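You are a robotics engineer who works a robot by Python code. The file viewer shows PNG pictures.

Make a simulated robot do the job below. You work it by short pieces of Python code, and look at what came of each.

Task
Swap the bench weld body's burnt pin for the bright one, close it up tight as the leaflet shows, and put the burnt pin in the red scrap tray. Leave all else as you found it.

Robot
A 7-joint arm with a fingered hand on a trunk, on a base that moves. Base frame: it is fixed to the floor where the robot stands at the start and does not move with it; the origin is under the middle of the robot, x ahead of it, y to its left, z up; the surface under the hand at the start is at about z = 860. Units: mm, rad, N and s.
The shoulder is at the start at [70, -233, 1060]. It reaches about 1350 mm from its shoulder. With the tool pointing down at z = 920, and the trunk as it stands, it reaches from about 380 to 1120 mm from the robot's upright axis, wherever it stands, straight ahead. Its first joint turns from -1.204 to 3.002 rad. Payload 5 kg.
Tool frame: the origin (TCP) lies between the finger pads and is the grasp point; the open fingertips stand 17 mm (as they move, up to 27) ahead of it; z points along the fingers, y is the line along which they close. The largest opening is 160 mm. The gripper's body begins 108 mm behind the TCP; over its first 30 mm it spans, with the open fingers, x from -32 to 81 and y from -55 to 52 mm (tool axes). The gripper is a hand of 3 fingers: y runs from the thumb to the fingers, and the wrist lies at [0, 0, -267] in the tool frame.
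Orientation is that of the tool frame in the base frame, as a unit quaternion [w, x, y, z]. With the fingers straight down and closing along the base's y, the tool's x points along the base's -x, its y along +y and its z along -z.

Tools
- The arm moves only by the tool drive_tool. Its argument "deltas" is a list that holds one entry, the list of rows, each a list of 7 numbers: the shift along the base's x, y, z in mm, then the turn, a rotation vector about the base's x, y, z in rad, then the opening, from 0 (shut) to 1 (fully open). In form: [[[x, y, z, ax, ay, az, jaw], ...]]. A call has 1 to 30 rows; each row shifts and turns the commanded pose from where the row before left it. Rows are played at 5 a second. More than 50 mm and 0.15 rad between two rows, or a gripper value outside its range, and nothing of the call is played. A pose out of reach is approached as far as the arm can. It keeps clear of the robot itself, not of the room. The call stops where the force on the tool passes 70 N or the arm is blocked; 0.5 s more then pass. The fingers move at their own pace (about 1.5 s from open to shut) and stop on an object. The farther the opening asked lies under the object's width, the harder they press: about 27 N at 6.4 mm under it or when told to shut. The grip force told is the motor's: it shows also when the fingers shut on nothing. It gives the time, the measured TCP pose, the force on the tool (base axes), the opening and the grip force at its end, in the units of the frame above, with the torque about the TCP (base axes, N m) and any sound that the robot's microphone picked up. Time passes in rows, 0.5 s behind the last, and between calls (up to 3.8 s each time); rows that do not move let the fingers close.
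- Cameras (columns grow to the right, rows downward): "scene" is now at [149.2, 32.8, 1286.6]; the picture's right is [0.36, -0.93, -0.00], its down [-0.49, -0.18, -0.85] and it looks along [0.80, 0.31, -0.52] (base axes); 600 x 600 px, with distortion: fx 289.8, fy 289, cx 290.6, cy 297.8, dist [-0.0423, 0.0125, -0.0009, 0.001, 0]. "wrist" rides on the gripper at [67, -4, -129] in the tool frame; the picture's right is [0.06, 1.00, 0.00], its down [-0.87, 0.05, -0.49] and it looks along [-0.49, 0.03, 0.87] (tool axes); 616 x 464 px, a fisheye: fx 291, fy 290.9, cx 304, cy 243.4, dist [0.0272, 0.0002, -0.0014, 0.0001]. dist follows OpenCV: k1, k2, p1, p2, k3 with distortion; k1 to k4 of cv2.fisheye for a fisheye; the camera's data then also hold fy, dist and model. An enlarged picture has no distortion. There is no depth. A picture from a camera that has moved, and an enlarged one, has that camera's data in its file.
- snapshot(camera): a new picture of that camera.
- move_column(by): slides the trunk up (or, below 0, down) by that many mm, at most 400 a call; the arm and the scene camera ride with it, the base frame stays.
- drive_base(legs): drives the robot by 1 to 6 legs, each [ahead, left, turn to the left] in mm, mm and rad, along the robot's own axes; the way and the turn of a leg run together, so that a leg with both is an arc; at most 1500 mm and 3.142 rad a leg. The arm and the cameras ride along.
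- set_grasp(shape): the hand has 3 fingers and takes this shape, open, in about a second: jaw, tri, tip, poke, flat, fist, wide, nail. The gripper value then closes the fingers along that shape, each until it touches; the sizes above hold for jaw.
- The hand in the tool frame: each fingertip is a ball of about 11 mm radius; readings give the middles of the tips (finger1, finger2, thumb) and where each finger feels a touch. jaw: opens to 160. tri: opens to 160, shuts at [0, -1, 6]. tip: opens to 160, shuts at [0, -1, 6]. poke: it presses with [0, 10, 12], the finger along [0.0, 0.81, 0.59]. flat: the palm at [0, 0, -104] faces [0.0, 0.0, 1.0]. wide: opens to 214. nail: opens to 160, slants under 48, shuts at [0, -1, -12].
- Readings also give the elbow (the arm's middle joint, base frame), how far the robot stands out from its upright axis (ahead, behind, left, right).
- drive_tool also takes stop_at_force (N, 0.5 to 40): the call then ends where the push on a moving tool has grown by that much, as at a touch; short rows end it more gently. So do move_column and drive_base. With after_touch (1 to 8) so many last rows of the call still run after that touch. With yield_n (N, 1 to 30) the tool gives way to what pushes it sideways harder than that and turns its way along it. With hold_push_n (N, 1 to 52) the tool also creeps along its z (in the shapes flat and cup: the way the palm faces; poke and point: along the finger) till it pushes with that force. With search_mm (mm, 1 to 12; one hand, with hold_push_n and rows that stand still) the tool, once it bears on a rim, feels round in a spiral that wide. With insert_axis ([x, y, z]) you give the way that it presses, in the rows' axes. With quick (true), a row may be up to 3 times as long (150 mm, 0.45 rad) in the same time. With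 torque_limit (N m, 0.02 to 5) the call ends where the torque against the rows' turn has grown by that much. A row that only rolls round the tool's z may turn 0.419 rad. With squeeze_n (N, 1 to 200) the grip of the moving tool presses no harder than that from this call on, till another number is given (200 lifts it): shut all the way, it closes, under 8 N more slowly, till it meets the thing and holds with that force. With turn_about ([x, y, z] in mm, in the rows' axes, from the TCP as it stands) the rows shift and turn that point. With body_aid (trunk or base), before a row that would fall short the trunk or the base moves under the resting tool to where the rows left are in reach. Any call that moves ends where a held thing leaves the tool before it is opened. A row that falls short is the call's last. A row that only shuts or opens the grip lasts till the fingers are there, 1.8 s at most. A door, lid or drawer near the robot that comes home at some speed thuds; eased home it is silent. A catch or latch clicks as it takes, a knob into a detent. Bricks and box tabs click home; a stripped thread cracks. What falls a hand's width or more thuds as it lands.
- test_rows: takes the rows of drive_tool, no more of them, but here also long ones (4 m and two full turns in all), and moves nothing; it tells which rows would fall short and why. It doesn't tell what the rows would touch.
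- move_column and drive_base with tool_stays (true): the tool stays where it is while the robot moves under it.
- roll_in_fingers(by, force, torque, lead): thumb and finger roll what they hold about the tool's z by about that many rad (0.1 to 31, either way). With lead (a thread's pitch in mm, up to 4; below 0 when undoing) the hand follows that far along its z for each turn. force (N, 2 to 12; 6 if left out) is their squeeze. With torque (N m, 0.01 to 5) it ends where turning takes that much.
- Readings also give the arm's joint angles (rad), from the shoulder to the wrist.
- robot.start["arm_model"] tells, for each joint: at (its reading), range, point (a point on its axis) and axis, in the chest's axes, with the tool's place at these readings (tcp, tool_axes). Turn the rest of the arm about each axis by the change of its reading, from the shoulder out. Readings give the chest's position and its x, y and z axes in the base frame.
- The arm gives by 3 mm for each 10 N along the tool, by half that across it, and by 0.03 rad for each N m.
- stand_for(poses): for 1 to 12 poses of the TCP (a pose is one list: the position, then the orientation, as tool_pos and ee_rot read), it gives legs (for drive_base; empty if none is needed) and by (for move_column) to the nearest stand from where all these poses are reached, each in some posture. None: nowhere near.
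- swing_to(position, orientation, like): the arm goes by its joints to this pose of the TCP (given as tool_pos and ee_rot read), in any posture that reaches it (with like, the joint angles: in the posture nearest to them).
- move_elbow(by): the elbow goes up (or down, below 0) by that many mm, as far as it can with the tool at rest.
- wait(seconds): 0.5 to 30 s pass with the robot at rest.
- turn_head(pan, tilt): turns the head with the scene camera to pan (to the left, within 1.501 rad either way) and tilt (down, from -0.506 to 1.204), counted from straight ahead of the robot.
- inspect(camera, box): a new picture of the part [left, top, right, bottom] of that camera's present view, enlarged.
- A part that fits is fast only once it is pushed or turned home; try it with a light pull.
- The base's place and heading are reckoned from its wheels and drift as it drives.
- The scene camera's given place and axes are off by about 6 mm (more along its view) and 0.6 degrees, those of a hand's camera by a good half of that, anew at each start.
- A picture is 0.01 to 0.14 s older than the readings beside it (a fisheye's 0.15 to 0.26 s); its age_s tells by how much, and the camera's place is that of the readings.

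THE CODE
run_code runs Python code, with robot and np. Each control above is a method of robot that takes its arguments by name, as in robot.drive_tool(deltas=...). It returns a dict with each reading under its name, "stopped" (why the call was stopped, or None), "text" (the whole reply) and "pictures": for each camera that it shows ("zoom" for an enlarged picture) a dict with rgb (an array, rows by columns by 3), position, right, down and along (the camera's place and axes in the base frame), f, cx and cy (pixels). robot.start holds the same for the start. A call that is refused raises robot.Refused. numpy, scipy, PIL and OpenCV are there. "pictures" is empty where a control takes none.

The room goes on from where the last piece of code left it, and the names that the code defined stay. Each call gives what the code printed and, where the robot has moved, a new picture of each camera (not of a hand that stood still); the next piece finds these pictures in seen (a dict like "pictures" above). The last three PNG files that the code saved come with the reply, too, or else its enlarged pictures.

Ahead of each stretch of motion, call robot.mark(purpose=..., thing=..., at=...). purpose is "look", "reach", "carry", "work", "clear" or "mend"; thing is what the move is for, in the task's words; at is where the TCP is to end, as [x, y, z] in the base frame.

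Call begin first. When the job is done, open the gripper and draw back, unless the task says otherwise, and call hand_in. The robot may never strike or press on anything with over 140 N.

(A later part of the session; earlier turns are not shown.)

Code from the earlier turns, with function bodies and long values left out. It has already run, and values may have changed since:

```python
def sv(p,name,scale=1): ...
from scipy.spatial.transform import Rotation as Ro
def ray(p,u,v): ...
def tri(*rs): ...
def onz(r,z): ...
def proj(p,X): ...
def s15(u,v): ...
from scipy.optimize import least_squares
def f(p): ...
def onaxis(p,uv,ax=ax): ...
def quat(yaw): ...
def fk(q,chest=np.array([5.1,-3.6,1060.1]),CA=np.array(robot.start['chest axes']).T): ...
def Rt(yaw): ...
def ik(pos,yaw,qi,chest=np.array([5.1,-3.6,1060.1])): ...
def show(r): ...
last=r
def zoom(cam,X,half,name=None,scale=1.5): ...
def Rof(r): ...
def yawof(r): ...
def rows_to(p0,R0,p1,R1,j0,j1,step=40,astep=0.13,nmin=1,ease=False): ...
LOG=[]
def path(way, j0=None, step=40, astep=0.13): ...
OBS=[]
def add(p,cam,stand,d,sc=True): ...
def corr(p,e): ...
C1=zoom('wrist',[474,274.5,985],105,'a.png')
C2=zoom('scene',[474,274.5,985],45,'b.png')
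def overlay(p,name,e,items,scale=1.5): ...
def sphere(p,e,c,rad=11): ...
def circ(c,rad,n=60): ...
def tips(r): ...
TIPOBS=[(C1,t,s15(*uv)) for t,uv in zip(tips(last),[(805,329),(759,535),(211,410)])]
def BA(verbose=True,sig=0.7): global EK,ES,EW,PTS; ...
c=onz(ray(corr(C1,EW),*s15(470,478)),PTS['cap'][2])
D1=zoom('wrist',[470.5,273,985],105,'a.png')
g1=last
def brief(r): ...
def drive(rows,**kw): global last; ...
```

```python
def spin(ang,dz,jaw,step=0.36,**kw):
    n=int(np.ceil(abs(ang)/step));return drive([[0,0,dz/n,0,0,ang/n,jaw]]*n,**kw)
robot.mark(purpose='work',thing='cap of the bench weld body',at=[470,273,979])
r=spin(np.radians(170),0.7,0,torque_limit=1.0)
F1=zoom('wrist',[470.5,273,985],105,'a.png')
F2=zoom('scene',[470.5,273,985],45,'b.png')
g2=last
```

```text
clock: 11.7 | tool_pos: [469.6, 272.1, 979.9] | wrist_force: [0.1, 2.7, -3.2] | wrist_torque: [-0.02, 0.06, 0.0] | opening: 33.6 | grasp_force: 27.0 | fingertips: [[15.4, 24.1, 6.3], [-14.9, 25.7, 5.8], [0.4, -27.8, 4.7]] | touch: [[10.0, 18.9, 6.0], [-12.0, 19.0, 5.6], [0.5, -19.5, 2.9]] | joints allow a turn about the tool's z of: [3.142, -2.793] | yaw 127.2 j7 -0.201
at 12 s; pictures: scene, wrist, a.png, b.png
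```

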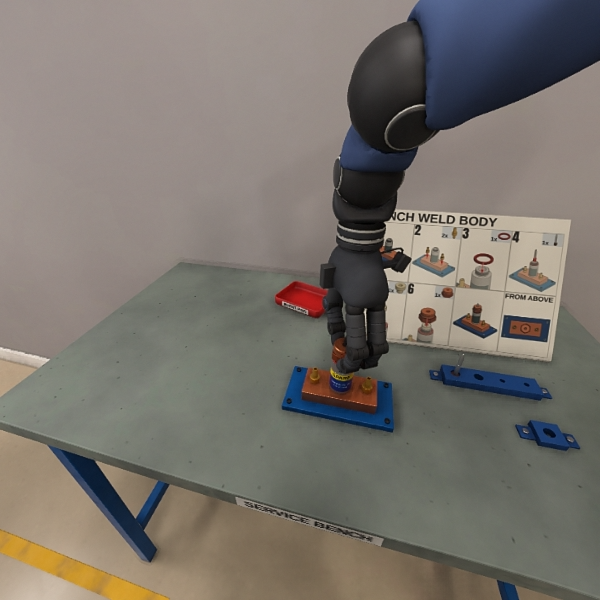

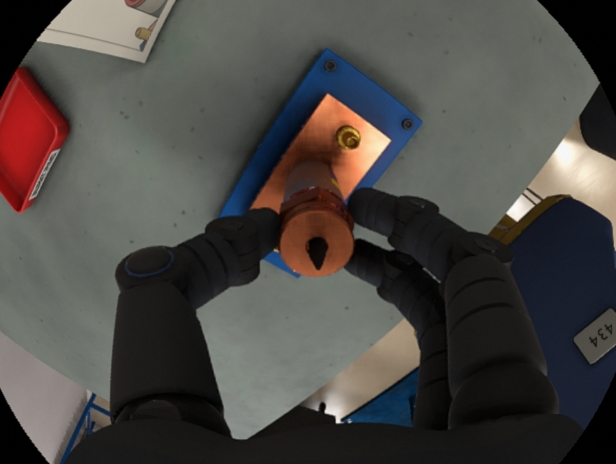

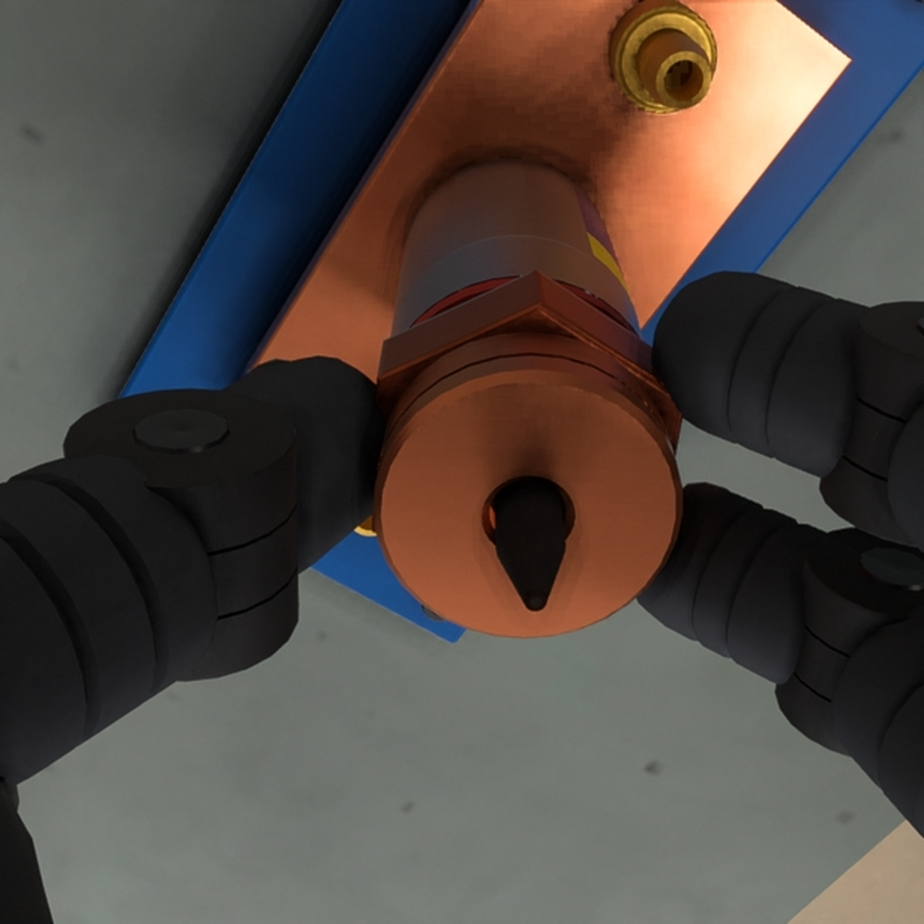

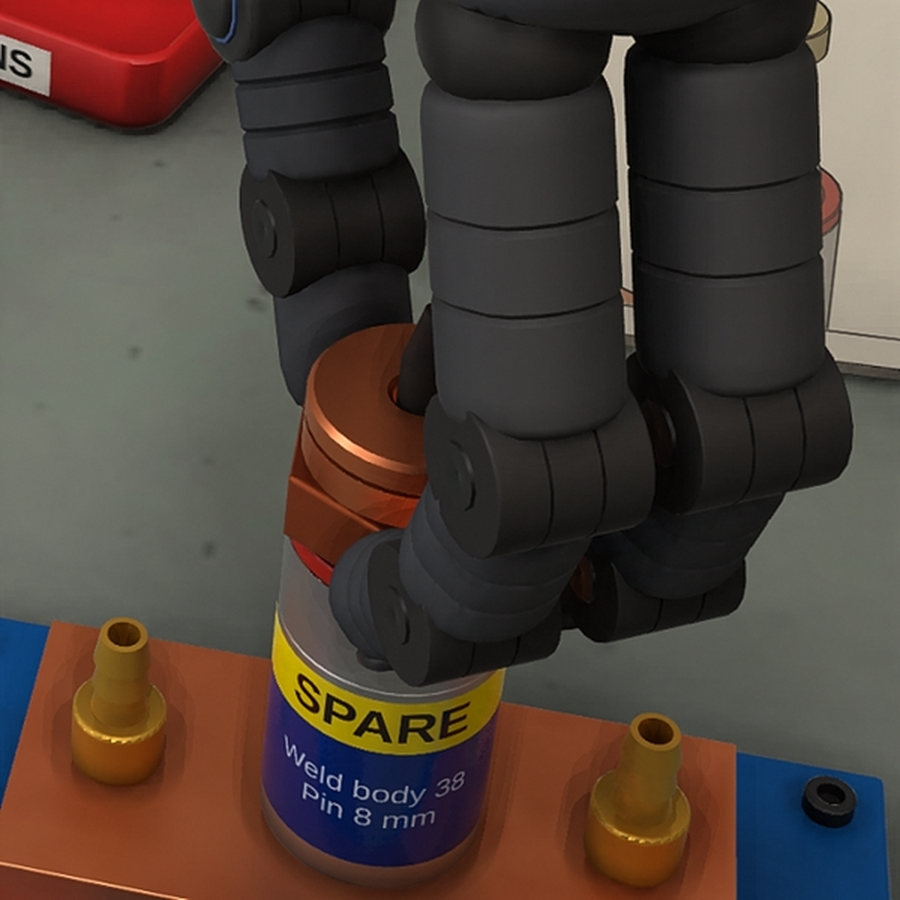

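```python
r=spin(np.radians(150),0.65,0,torque_limit=1.0)
G1=zoom('wrist',[470.5,273,985],105,'a.png')
G2=zoom('scene',[470.5,273,985],45,'b.png')
g3=last
```

```text
clock: 13.8 | tool_pos: [469.3, 274.2, 979.5] | wrist_force: [0.7, 2.1, -2.5] | wrist_torque: [0.04, -0.04, -0.02] | opening: 33.3 | grasp_force: 26.7 | fingertips: [[15.4, 24.1, 6.3], [-14.9, 25.7, 5.8], [0.4, -27.8, 4.7]] | touch: [[10.0, 18.5, 6.2], [-12.4, 18.7, 6.2], [0.2, -18.1, 3.5]] | joints allow a turn about the tool's z of: [5.76, -0.175] | yaw -83.0 j7 -2.787
at 14 s; pictures: scene, wrist, a.png, b.png
```

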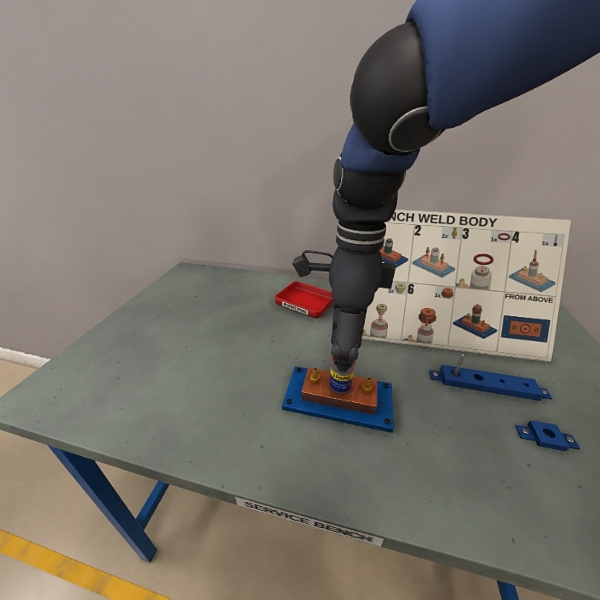

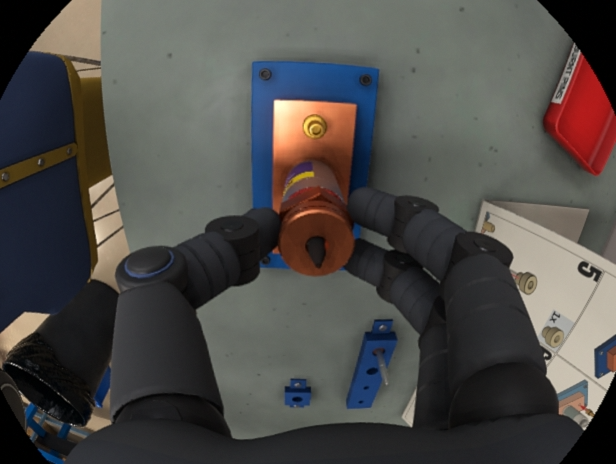

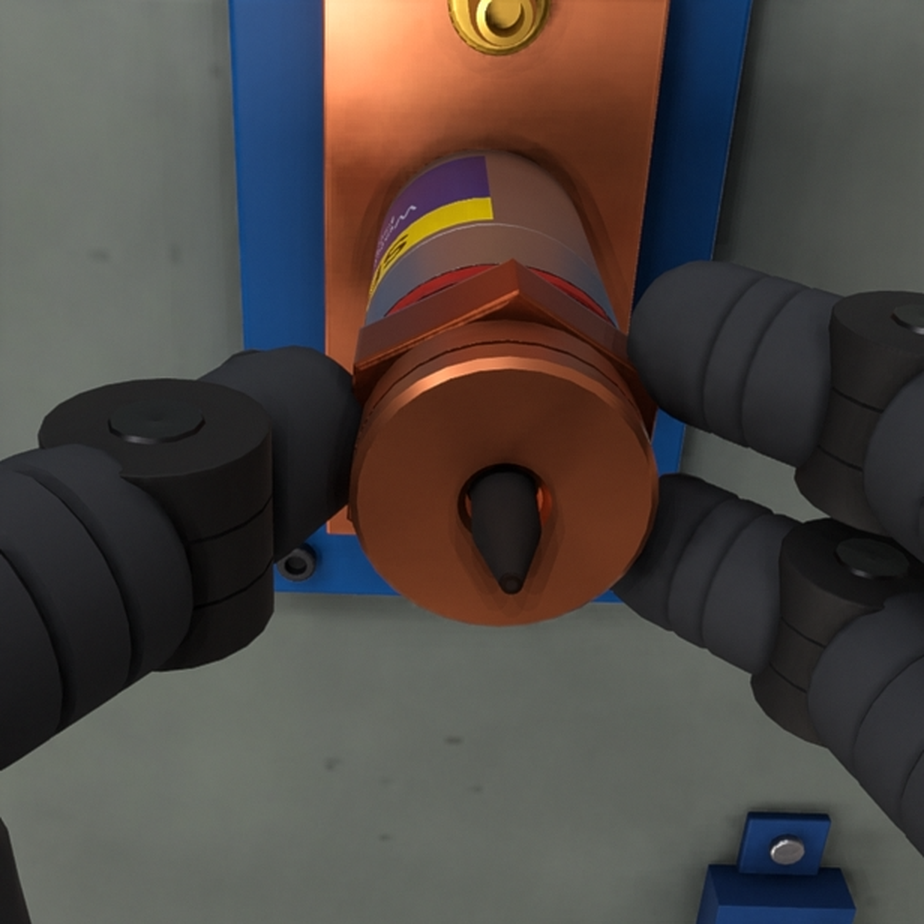

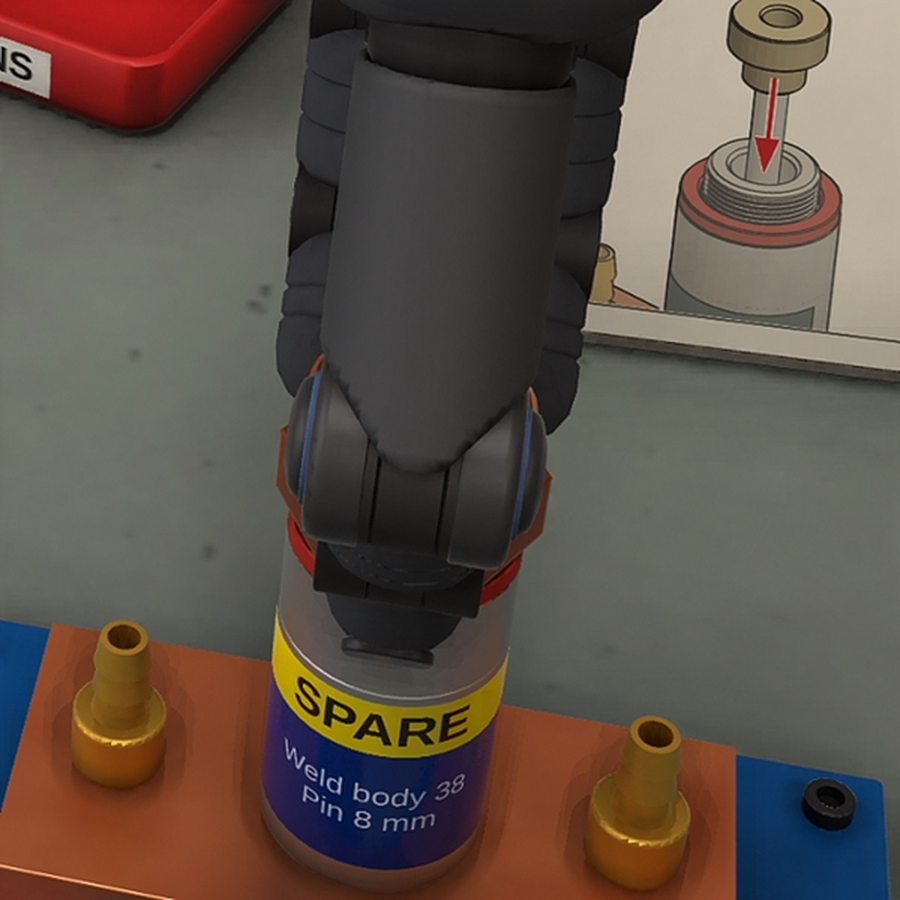

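```python
def regrip(ang,dz,openj=0.33,step=0.41,dxy=(0,0),**kw):
    n=int(np.ceil(abs(ang)/step))
    rows=[[0,0,0,0,0,0,openj]]+[[dxy[0]/n,dxy[1]/n,dz/n,0,0,ang/n,openj]]*n+[[0,0,0,0,0,0,openj],[0,0,0,0,0,0,0]]
    return drive(rows,**kw)
robot.mark(purpose='work',thing='cap of the bench weld body',at=[470,273,981])
r=regrip(-np.radians(300),-0.7)
H0=zoom('wrist',[470.5,273,985],105,'c.png');h0=last
if abs(r['opening']-33.6)<1.5 and np.linalg.norm(r['wrist_force'])<10:
    r=spin(np.radians(300),2.2,0,step=0.4,torque_limit=1.0)
H1=zoom('wrist',[470.5,273,985],105,'a.png')
H2=zoom('scene',[470.5,273,985],45,'b.png')
```

```text
clock: 19.5 | tool_pos: [467.9, 272.2, 982.0] | wrist_force: [-0.9, -1.6, -0.2] | mean force: [-0.23, -0.57, 0.21] | wrist_torque: [0.05, -0.03, 0.01] | opening: 32.9 | grasp_force: 22.7 | fingertips: [[14.6, 28.4, 5.6], [-15.0, 27.4, 5.7], [-0.5, -27.2, 5.3]] | touch: [[11.1, 20.8, 5.7], [-10.8, 19.5, 6.0], [-0.1, -18.4, 5.6]] | joints allow a turn about the tool's z of: [0.524, -5.411] | yaw -22.8 j7 2.363
clock: 22.9 | tool_pos: [468.3, 273.1, 982.7] | wrist_force: [-4.1, 1.0, -1.6] | wrist_torque: [0.03, -0.02, 0.0] | opening: 32.7 | grasp_force: 25.9 | fingertips: [[15.1, 27.0, 6.2], [-15.0, 27.4, 5.7], [-0.5, -27.2, 5.3]] | touch: [[10.5, 20.5, 5.6], [-12.0, 20.7, 5.7], [0.4, -18.1, 5.6]] | joints allow a turn about the tool's z of: [5.76, -0.175] | yaw -82.8 j7 -2.798
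at 23 s; pictures: scene, wrist, c.png, a.png, b.png
```

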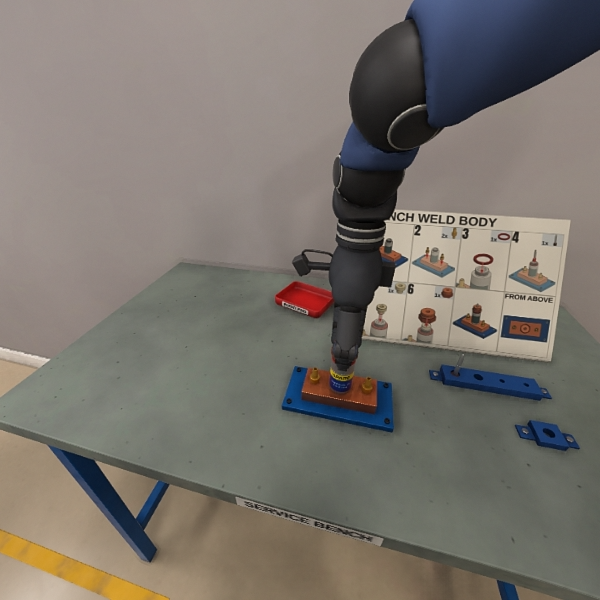

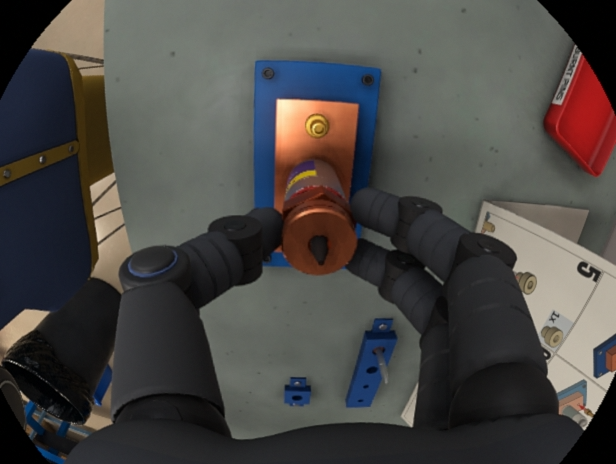

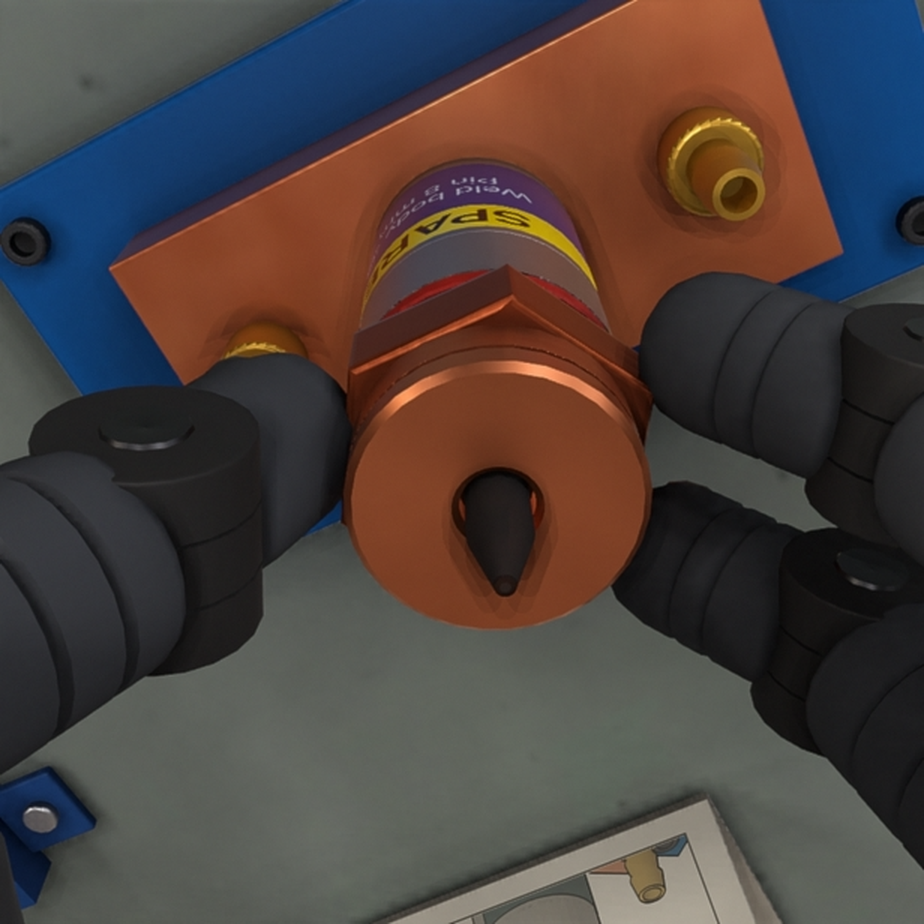

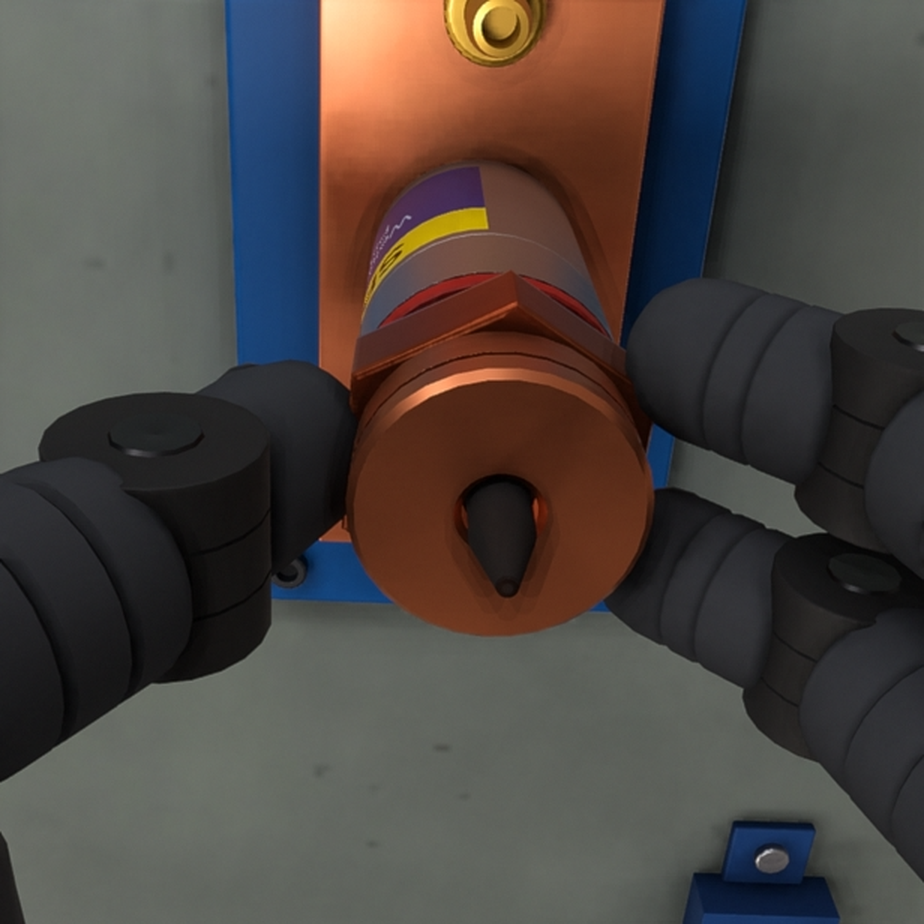

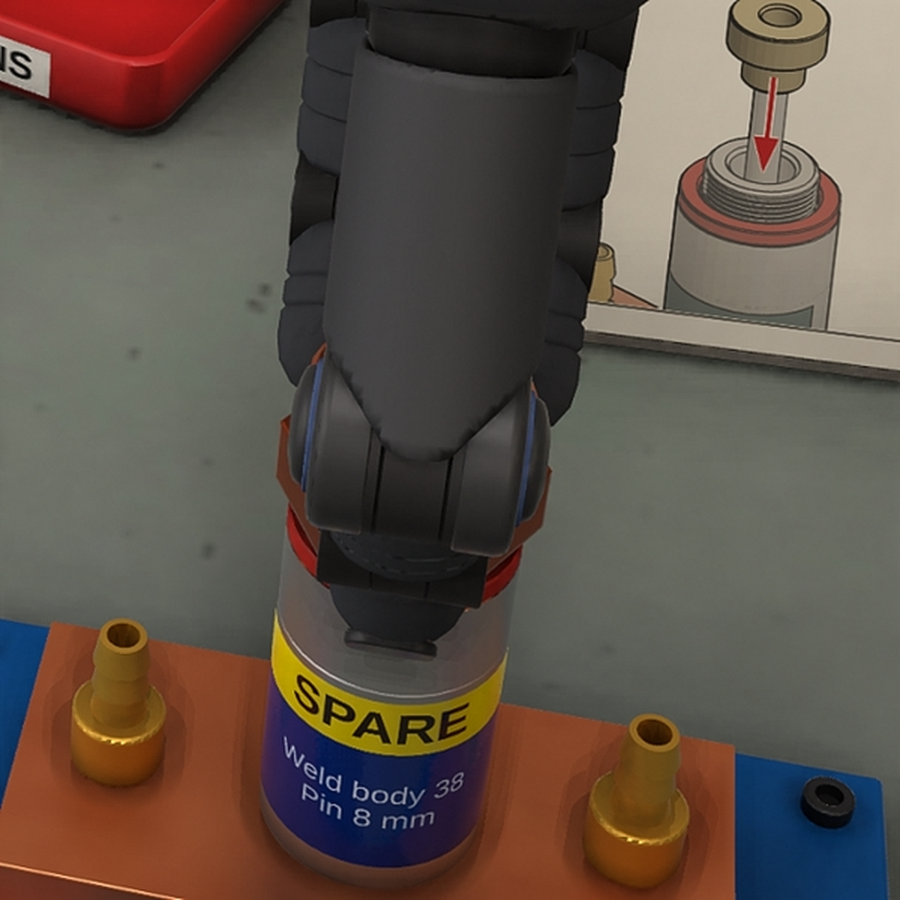

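```python
robot.mark(purpose='work',thing='cap of the bench weld body',at=[470,273,984])
r=drive([[0,0,0.7,0,0,0,0],[0,0,0.7,0,0,0,0],[0,0,0,0,0,0,0],[0,0,0,0,0,0,0],[0,0,0,0,0,0,0]])
I2=zoom('scene',[470.5,273,985],45,'b.png')
```

```text
clock: 24.1 | tool_pos: [468.3, 273.1, 982.9] | wrist_force: [-2.7, 0.7, -3.5] | mean force: [-2.22, -0.01, -3.1] | wrist_torque: [0.02, -0.01, 0.02] | opening: 32.4 | grasp_force: 27.3 | fingertips: [[15.1, 27.0, 6.2], [-15.0, 27.4, 5.7], [-0.5, -27.2, 5.3]] | touch: [[10.8, 20.9, 7.1], [-12.5, 19.9, 5.7], [0.6, -17.2, 4.6]] | joints allow a turn about the tool's z of: [5.76, -0.175] | yaw -82.9 j7 -2.794
at 24 s; pictures: scene, wrist, b.png
```

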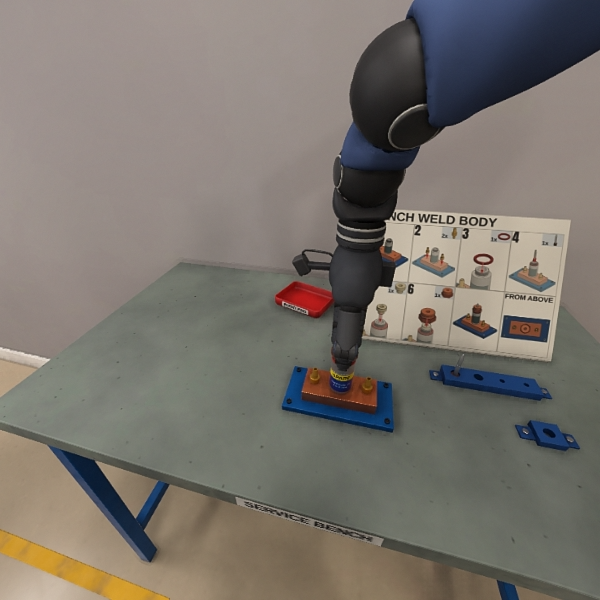

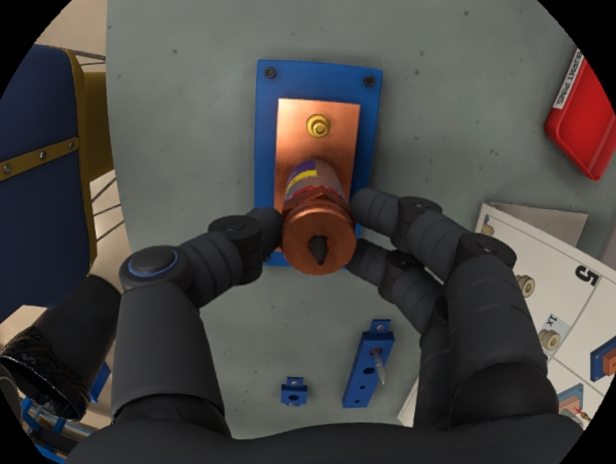

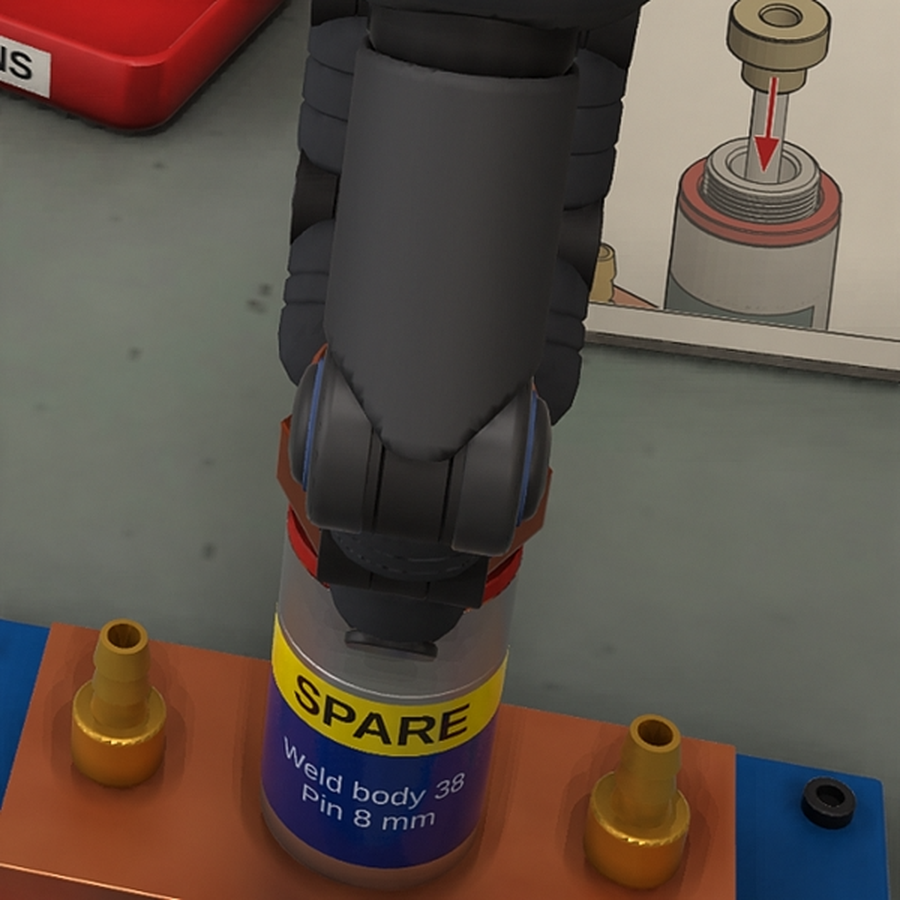

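```python
robot.mark(purpose='work',thing='cap of the bench weld body',at=[470,273,984])
r=regrip(-np.radians(300),-2.2,dxy=(-0.2,0))
J0=zoom('wrist',[470.5,273,985],105,'c.png');j0=last
if abs(r['opening']-33.3)<1.5 and np.linalg.norm(r['wrist_force'])<10:
    r=spin(np.radians(300),3.6,0,step=0.4,torque_limit=1.0)
J1=zoom('wrist',[470.5,273,985],105,'a.png')
J2=zoom('scene',[470.5,273,985],45,'b.png')
```

```text
clock: 30.3 | tool_pos: [468.6, 273.0, 982.7] | wrist_force: [-1.4, -0.7, 0.9] | mean force: [0.13, -0.07, 0.12] | wrist_torque: [0.02, -0.02, 0.04] | opening: 32.4 | grasp_force: 20.1 | fingertips: [[14.7, 25.9, 5.7], [-15.0, 27.4, 5.7], [0.3, -28.0, 4.6]] | touch: [[10.7, 19.9, 6.2], [-11.2, 19.1, 6.6], [-0.4, -19.1, 5.3]] | joints allow a turn about the tool's z of: [0.524, -5.411] | yaw -22.8 j7 2.363
clock: 33.7 | tool_pos: [469.6, 274.0, 983.1] | wrist_force: [-3.8, 5.2, -6.3] | wrist_torque: [-0.01, -0.01, -0.05] | opening: 31.4 | grasp_force: 27.1 | fingertips: [[15.3, 24.7, 6.0], [-15.0, 26.3, 5.5], [-0.5, -27.3, 4.4]] | touch: [[9.2, 19.3, 6.3], [-14.3, 18.4, 5.7], [-0.1, -19.0, 4.4]] | joints allow a turn about the tool's z of: [5.934, -0.175] | yaw -82.5 j7 -2.803
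at 34 s; pictures: scene, wrist, c.png, a.png, b.png
```

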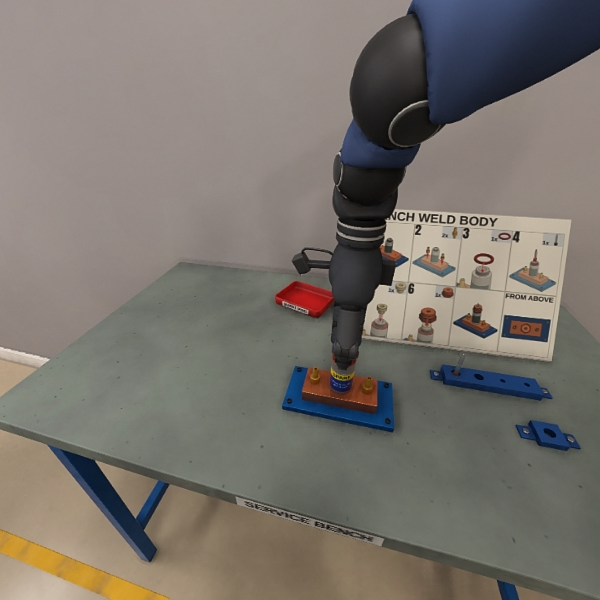

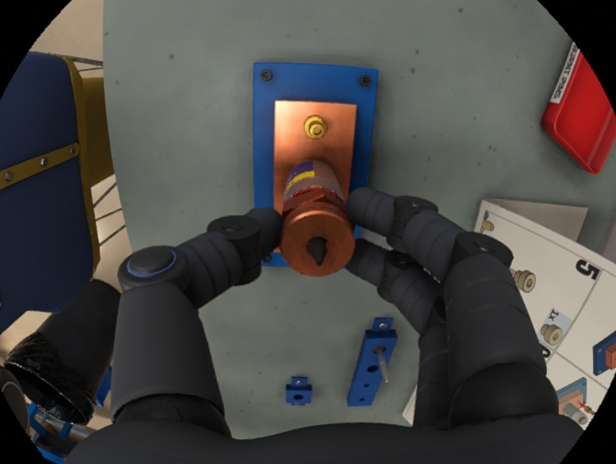

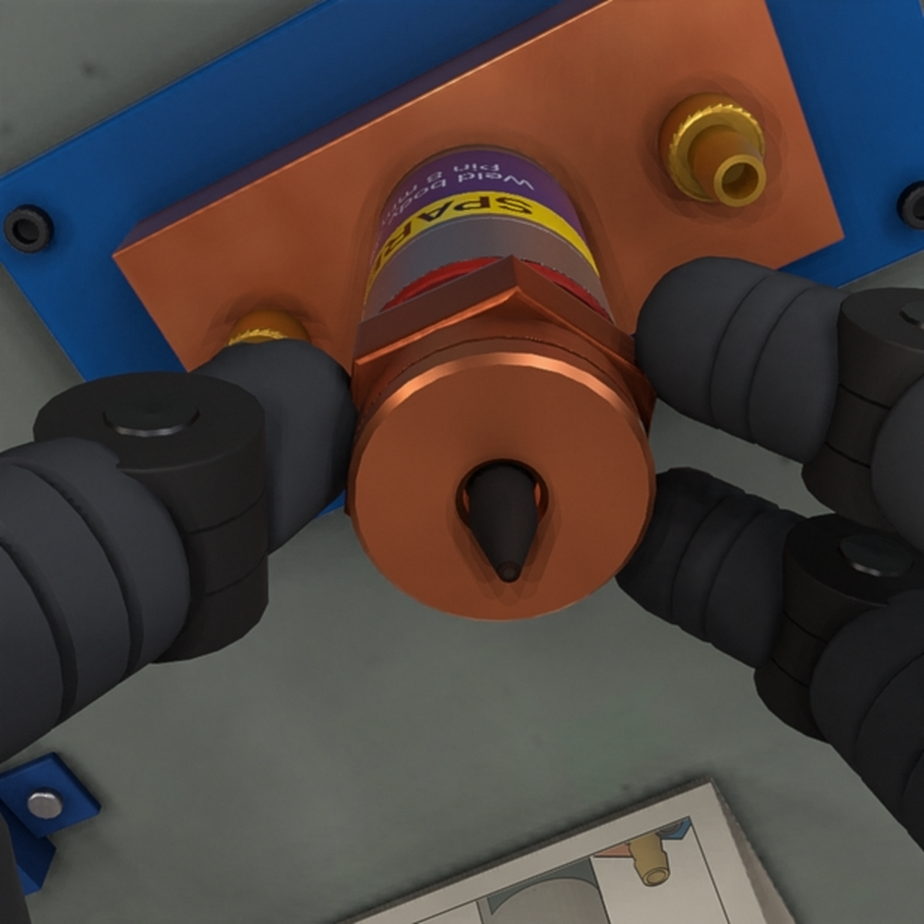

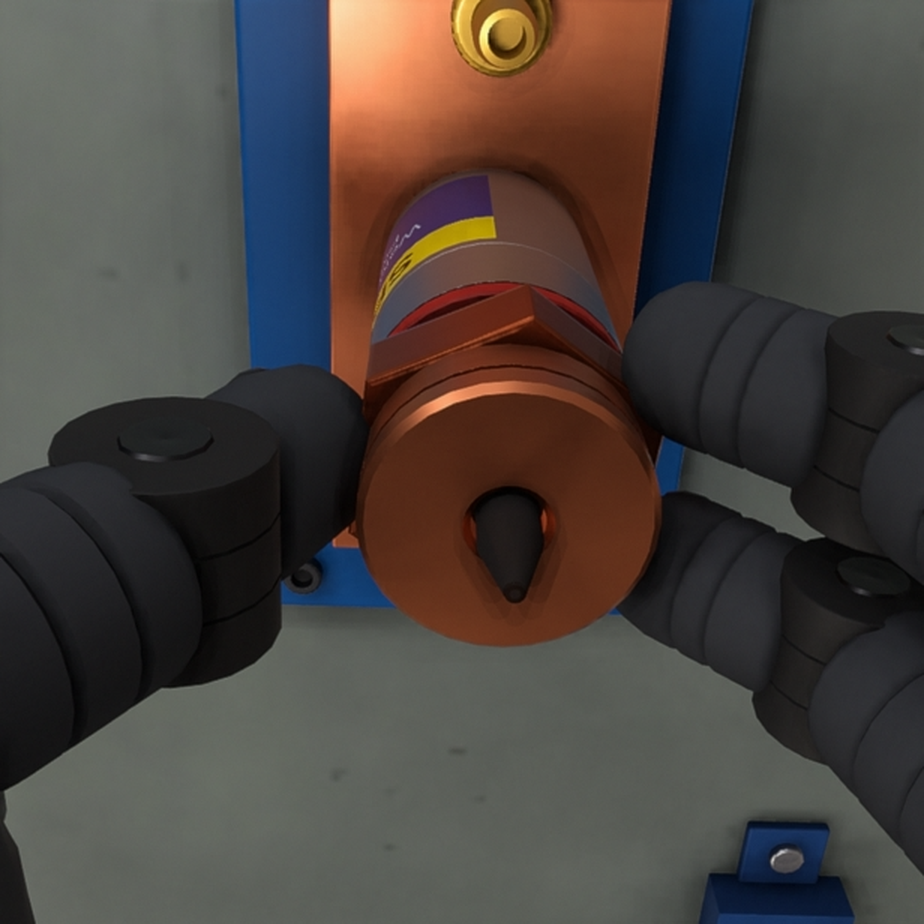

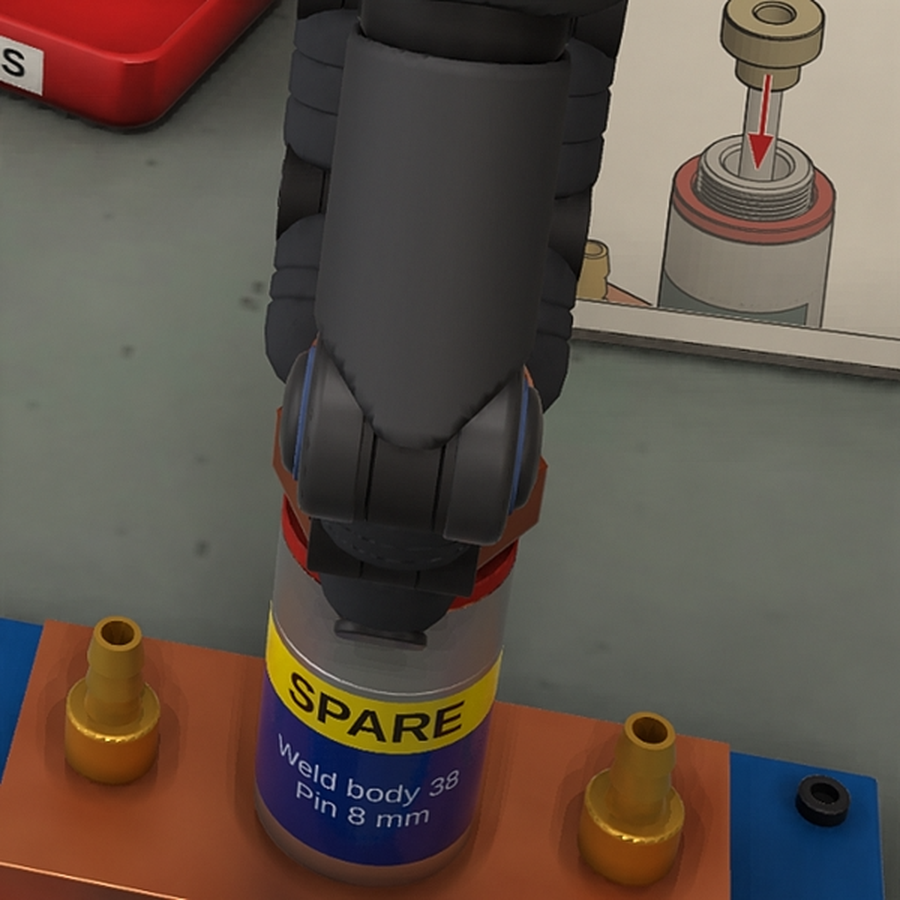

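```python
def to_tool(p,r,e):
    q=corr(p,e);R=Rof(r);t=np.array(r['tool_pos']);o=dict(q)
    o['position']=R.T@(q['position']-t)
    for k in('right','down','along'):o[k]=R.T@q[k]
    return o
def hexpose(p,r,c,v,zc=-9.0):
    T=to_tool(p,r,EW);C=onz(ray(T,*s15(*c)),zc);V=onz(ray(T,*s15(*v)),zc+11.3);d=V-C
    return C,np.degrees(np.arctan2(d[1],d[0])),np.hypot(d[0],d[1])
print(hexpose(D1,g1,(507,470),(519,260)));print(hexpose(G1,g3,(505,501),(517,291)));print(hexpose(J0,j0,(502,497),(516,290)));print(hexpose(J1,last,(508,524),(533,318)))
lag=hexpose(J1,last,(508,524),(533,318))[1];print(lag)
robot.mark(purpose='work',thing='cap of the bench weld body',at=[470,273,985])
r=regrip(-np.radians(300+np.clip(lag,0,6)),-2.4,dxy=(-0.3,0.3))
K0=zoom('wrist',[470.5,273,985],105,'c.png');k0=last
if abs(r['opening']-33)<1.6 and np.linalg.norm(r['wrist_force'])<10:
    r=spin(np.radians(304),3.0,0,step=0.4,torque_limit=1.0)
K1=zoom('wrist',[470.5,273,985],105,'a.png')
K2=zoom('scene',[470.5,273,985],45,'b.png');k1=last
```

```text
(array([ 0.4 , -0.08, -9.  ]), np.float64(0.2140877092184675), np.float64(21.619942976233023))
(array([-1.97,  0.9 , -9.  ]), np.float64(0.2128466718767165), np.float64(21.987714259329685))
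(array([-0.37, -0.29, -9.  ]), np.float64(0.8955096348876974), np.float64(21.249343979176285))
(array([-2.76,  0.84, -9.  ]), np.float64(4.121690055176288), np.float64(21.76992160313982))
4.121690055176288
clock: 40.7 | tool_pos: [469.2, 271.4, 984.1] | wrist_force: [-1.1, -1.2, -0.2] | mean force: [-0.12, 0.04, -0.01] | wrist_torque: [0.04, -0.06, -0.01] | opening: 33.8 | grasp_force: 27.0 | fingertips: [[15.0, 26.6, 6.4], [-15.1, 27.3, 5.6], [-0.3, -26.6, 3.8]] | touch: [[10.4, 19.7, 6.5], [-11.4, 20.2, 5.9], [0.3, -18.8, 4.1]] | joints allow a turn about the tool's z of: [0.524, -5.585] | yaw -26.8 j7 2.428
clock: 44.1 | tool_pos: [468.4, 272.4, 985.0] | wrist_force: [-2.2, -0.9, -0.2] | wrist_torque: [0.02, -0.06, -0.01] | opening: 33.5 | grasp_force: 26.8 | fingertips: [[15.0, 26.6, 6.4], [-15.1, 27.3, 5.6], [-0.3, -26.6, 3.8]] | touch: [[11.2, 20.7, 5.7], [-11.4, 19.6, 6.0], [0.0, -17.2, 3.8]] | joints allow a turn about the tool's z of: [5.76, -0.175] | yaw -82.8 j7 -2.805
at 44 s; pictures: scene, wrist, c.png, a.png, b.png
```

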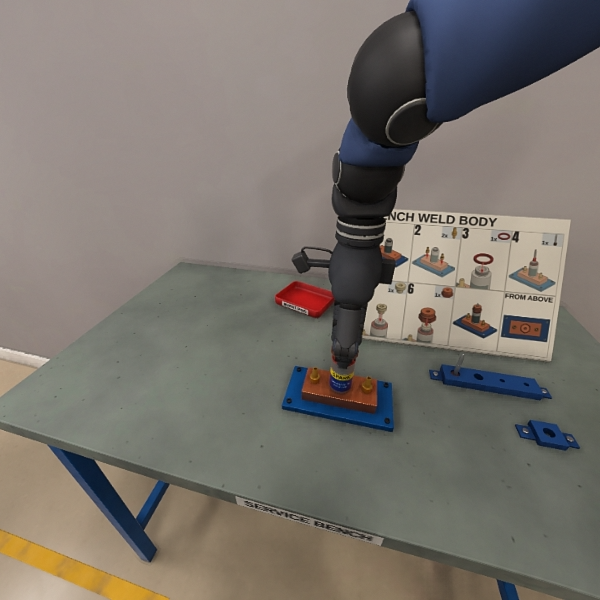

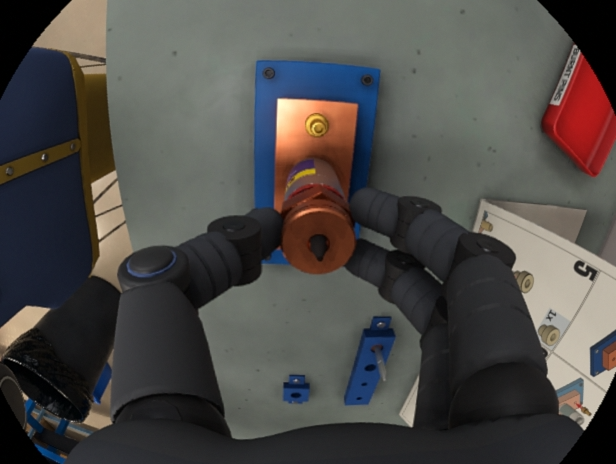

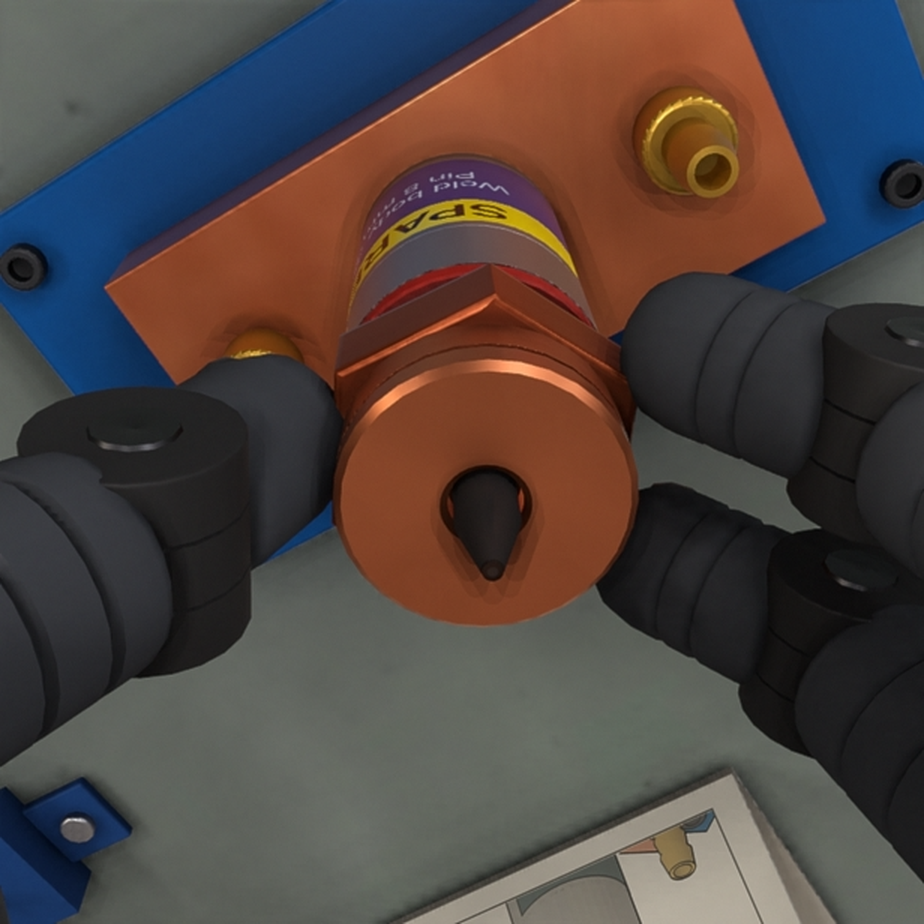

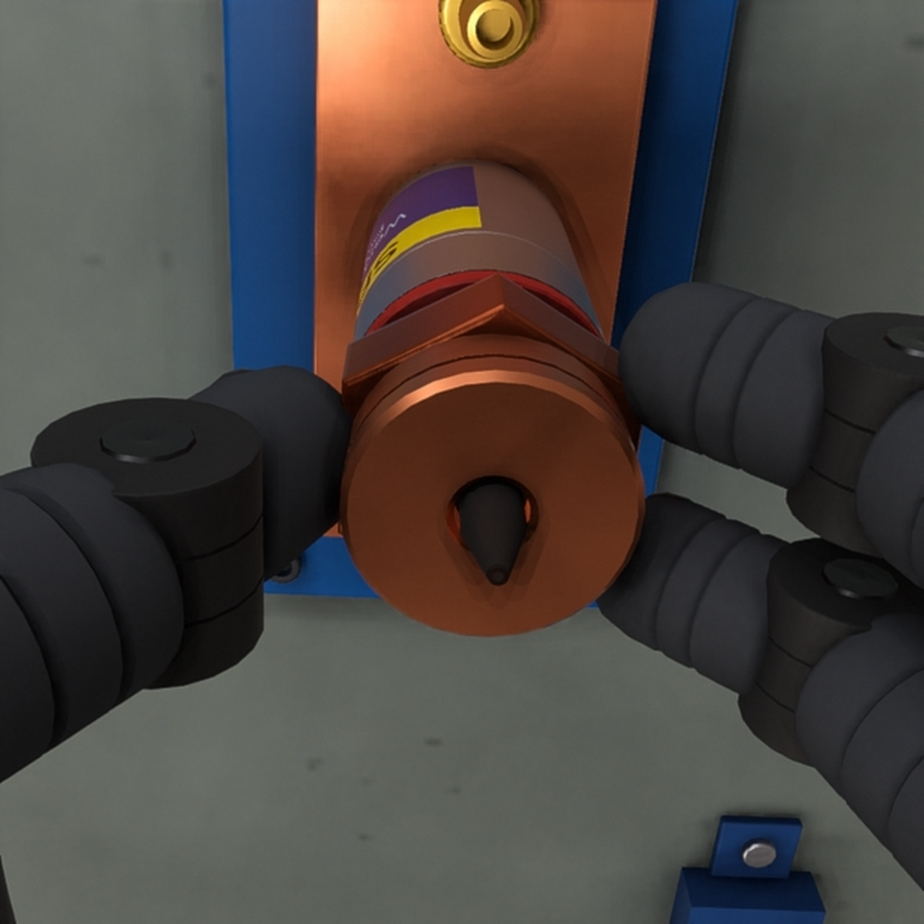

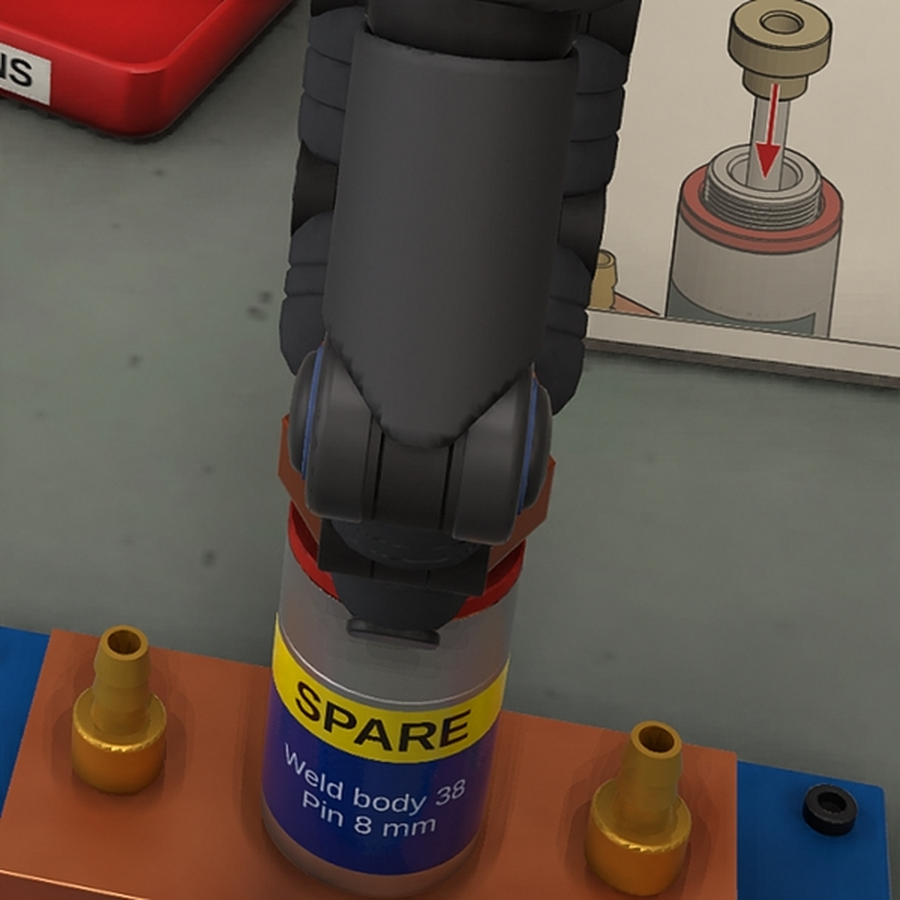

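```python
robot.mark(purpose='carry',thing='cap of the bench weld body',at=[469,273,1035])
r=drive([[0,0,2,0,0,0,0]]*2+[[0,0,4.6,0,0,0,0]]*10,stop_at_force=6)
L1=zoom('wrist',[470.5,273,1020],105,'a.png')
L2=zoom('scene',[470.5,273,995],45,'b.png');l1=last
```

```text
clock: 45.2 | tool_pos: [468.3, 272.3, 984.9] | wrist_force: [0.3, 1.9, -0.3] | wrist_torque: [0.02, -0.06, 0.0] | opening: 33.3 | grasp_force: 26.6 | fingertips: [[15.0, 26.6, 6.4], [-15.1, 27.3, 5.6], [-0.3, -26.6, 3.8]] | touch: [[11.3, 20.2, 6.3], [-10.6, 20.1, 6.2], [-0.3, -18.9, 3.9]] | joints allow a turn about the tool's z of: [5.76, -0.175] | stopped in row 3: the force on the tool changed by as much as was asked; the commanded pose now lies on the row's line, as far along as the tool got | yaw -83.0 j7 -2.801
at 45 s; pictures: scene, wrist, a.png, b.png
```

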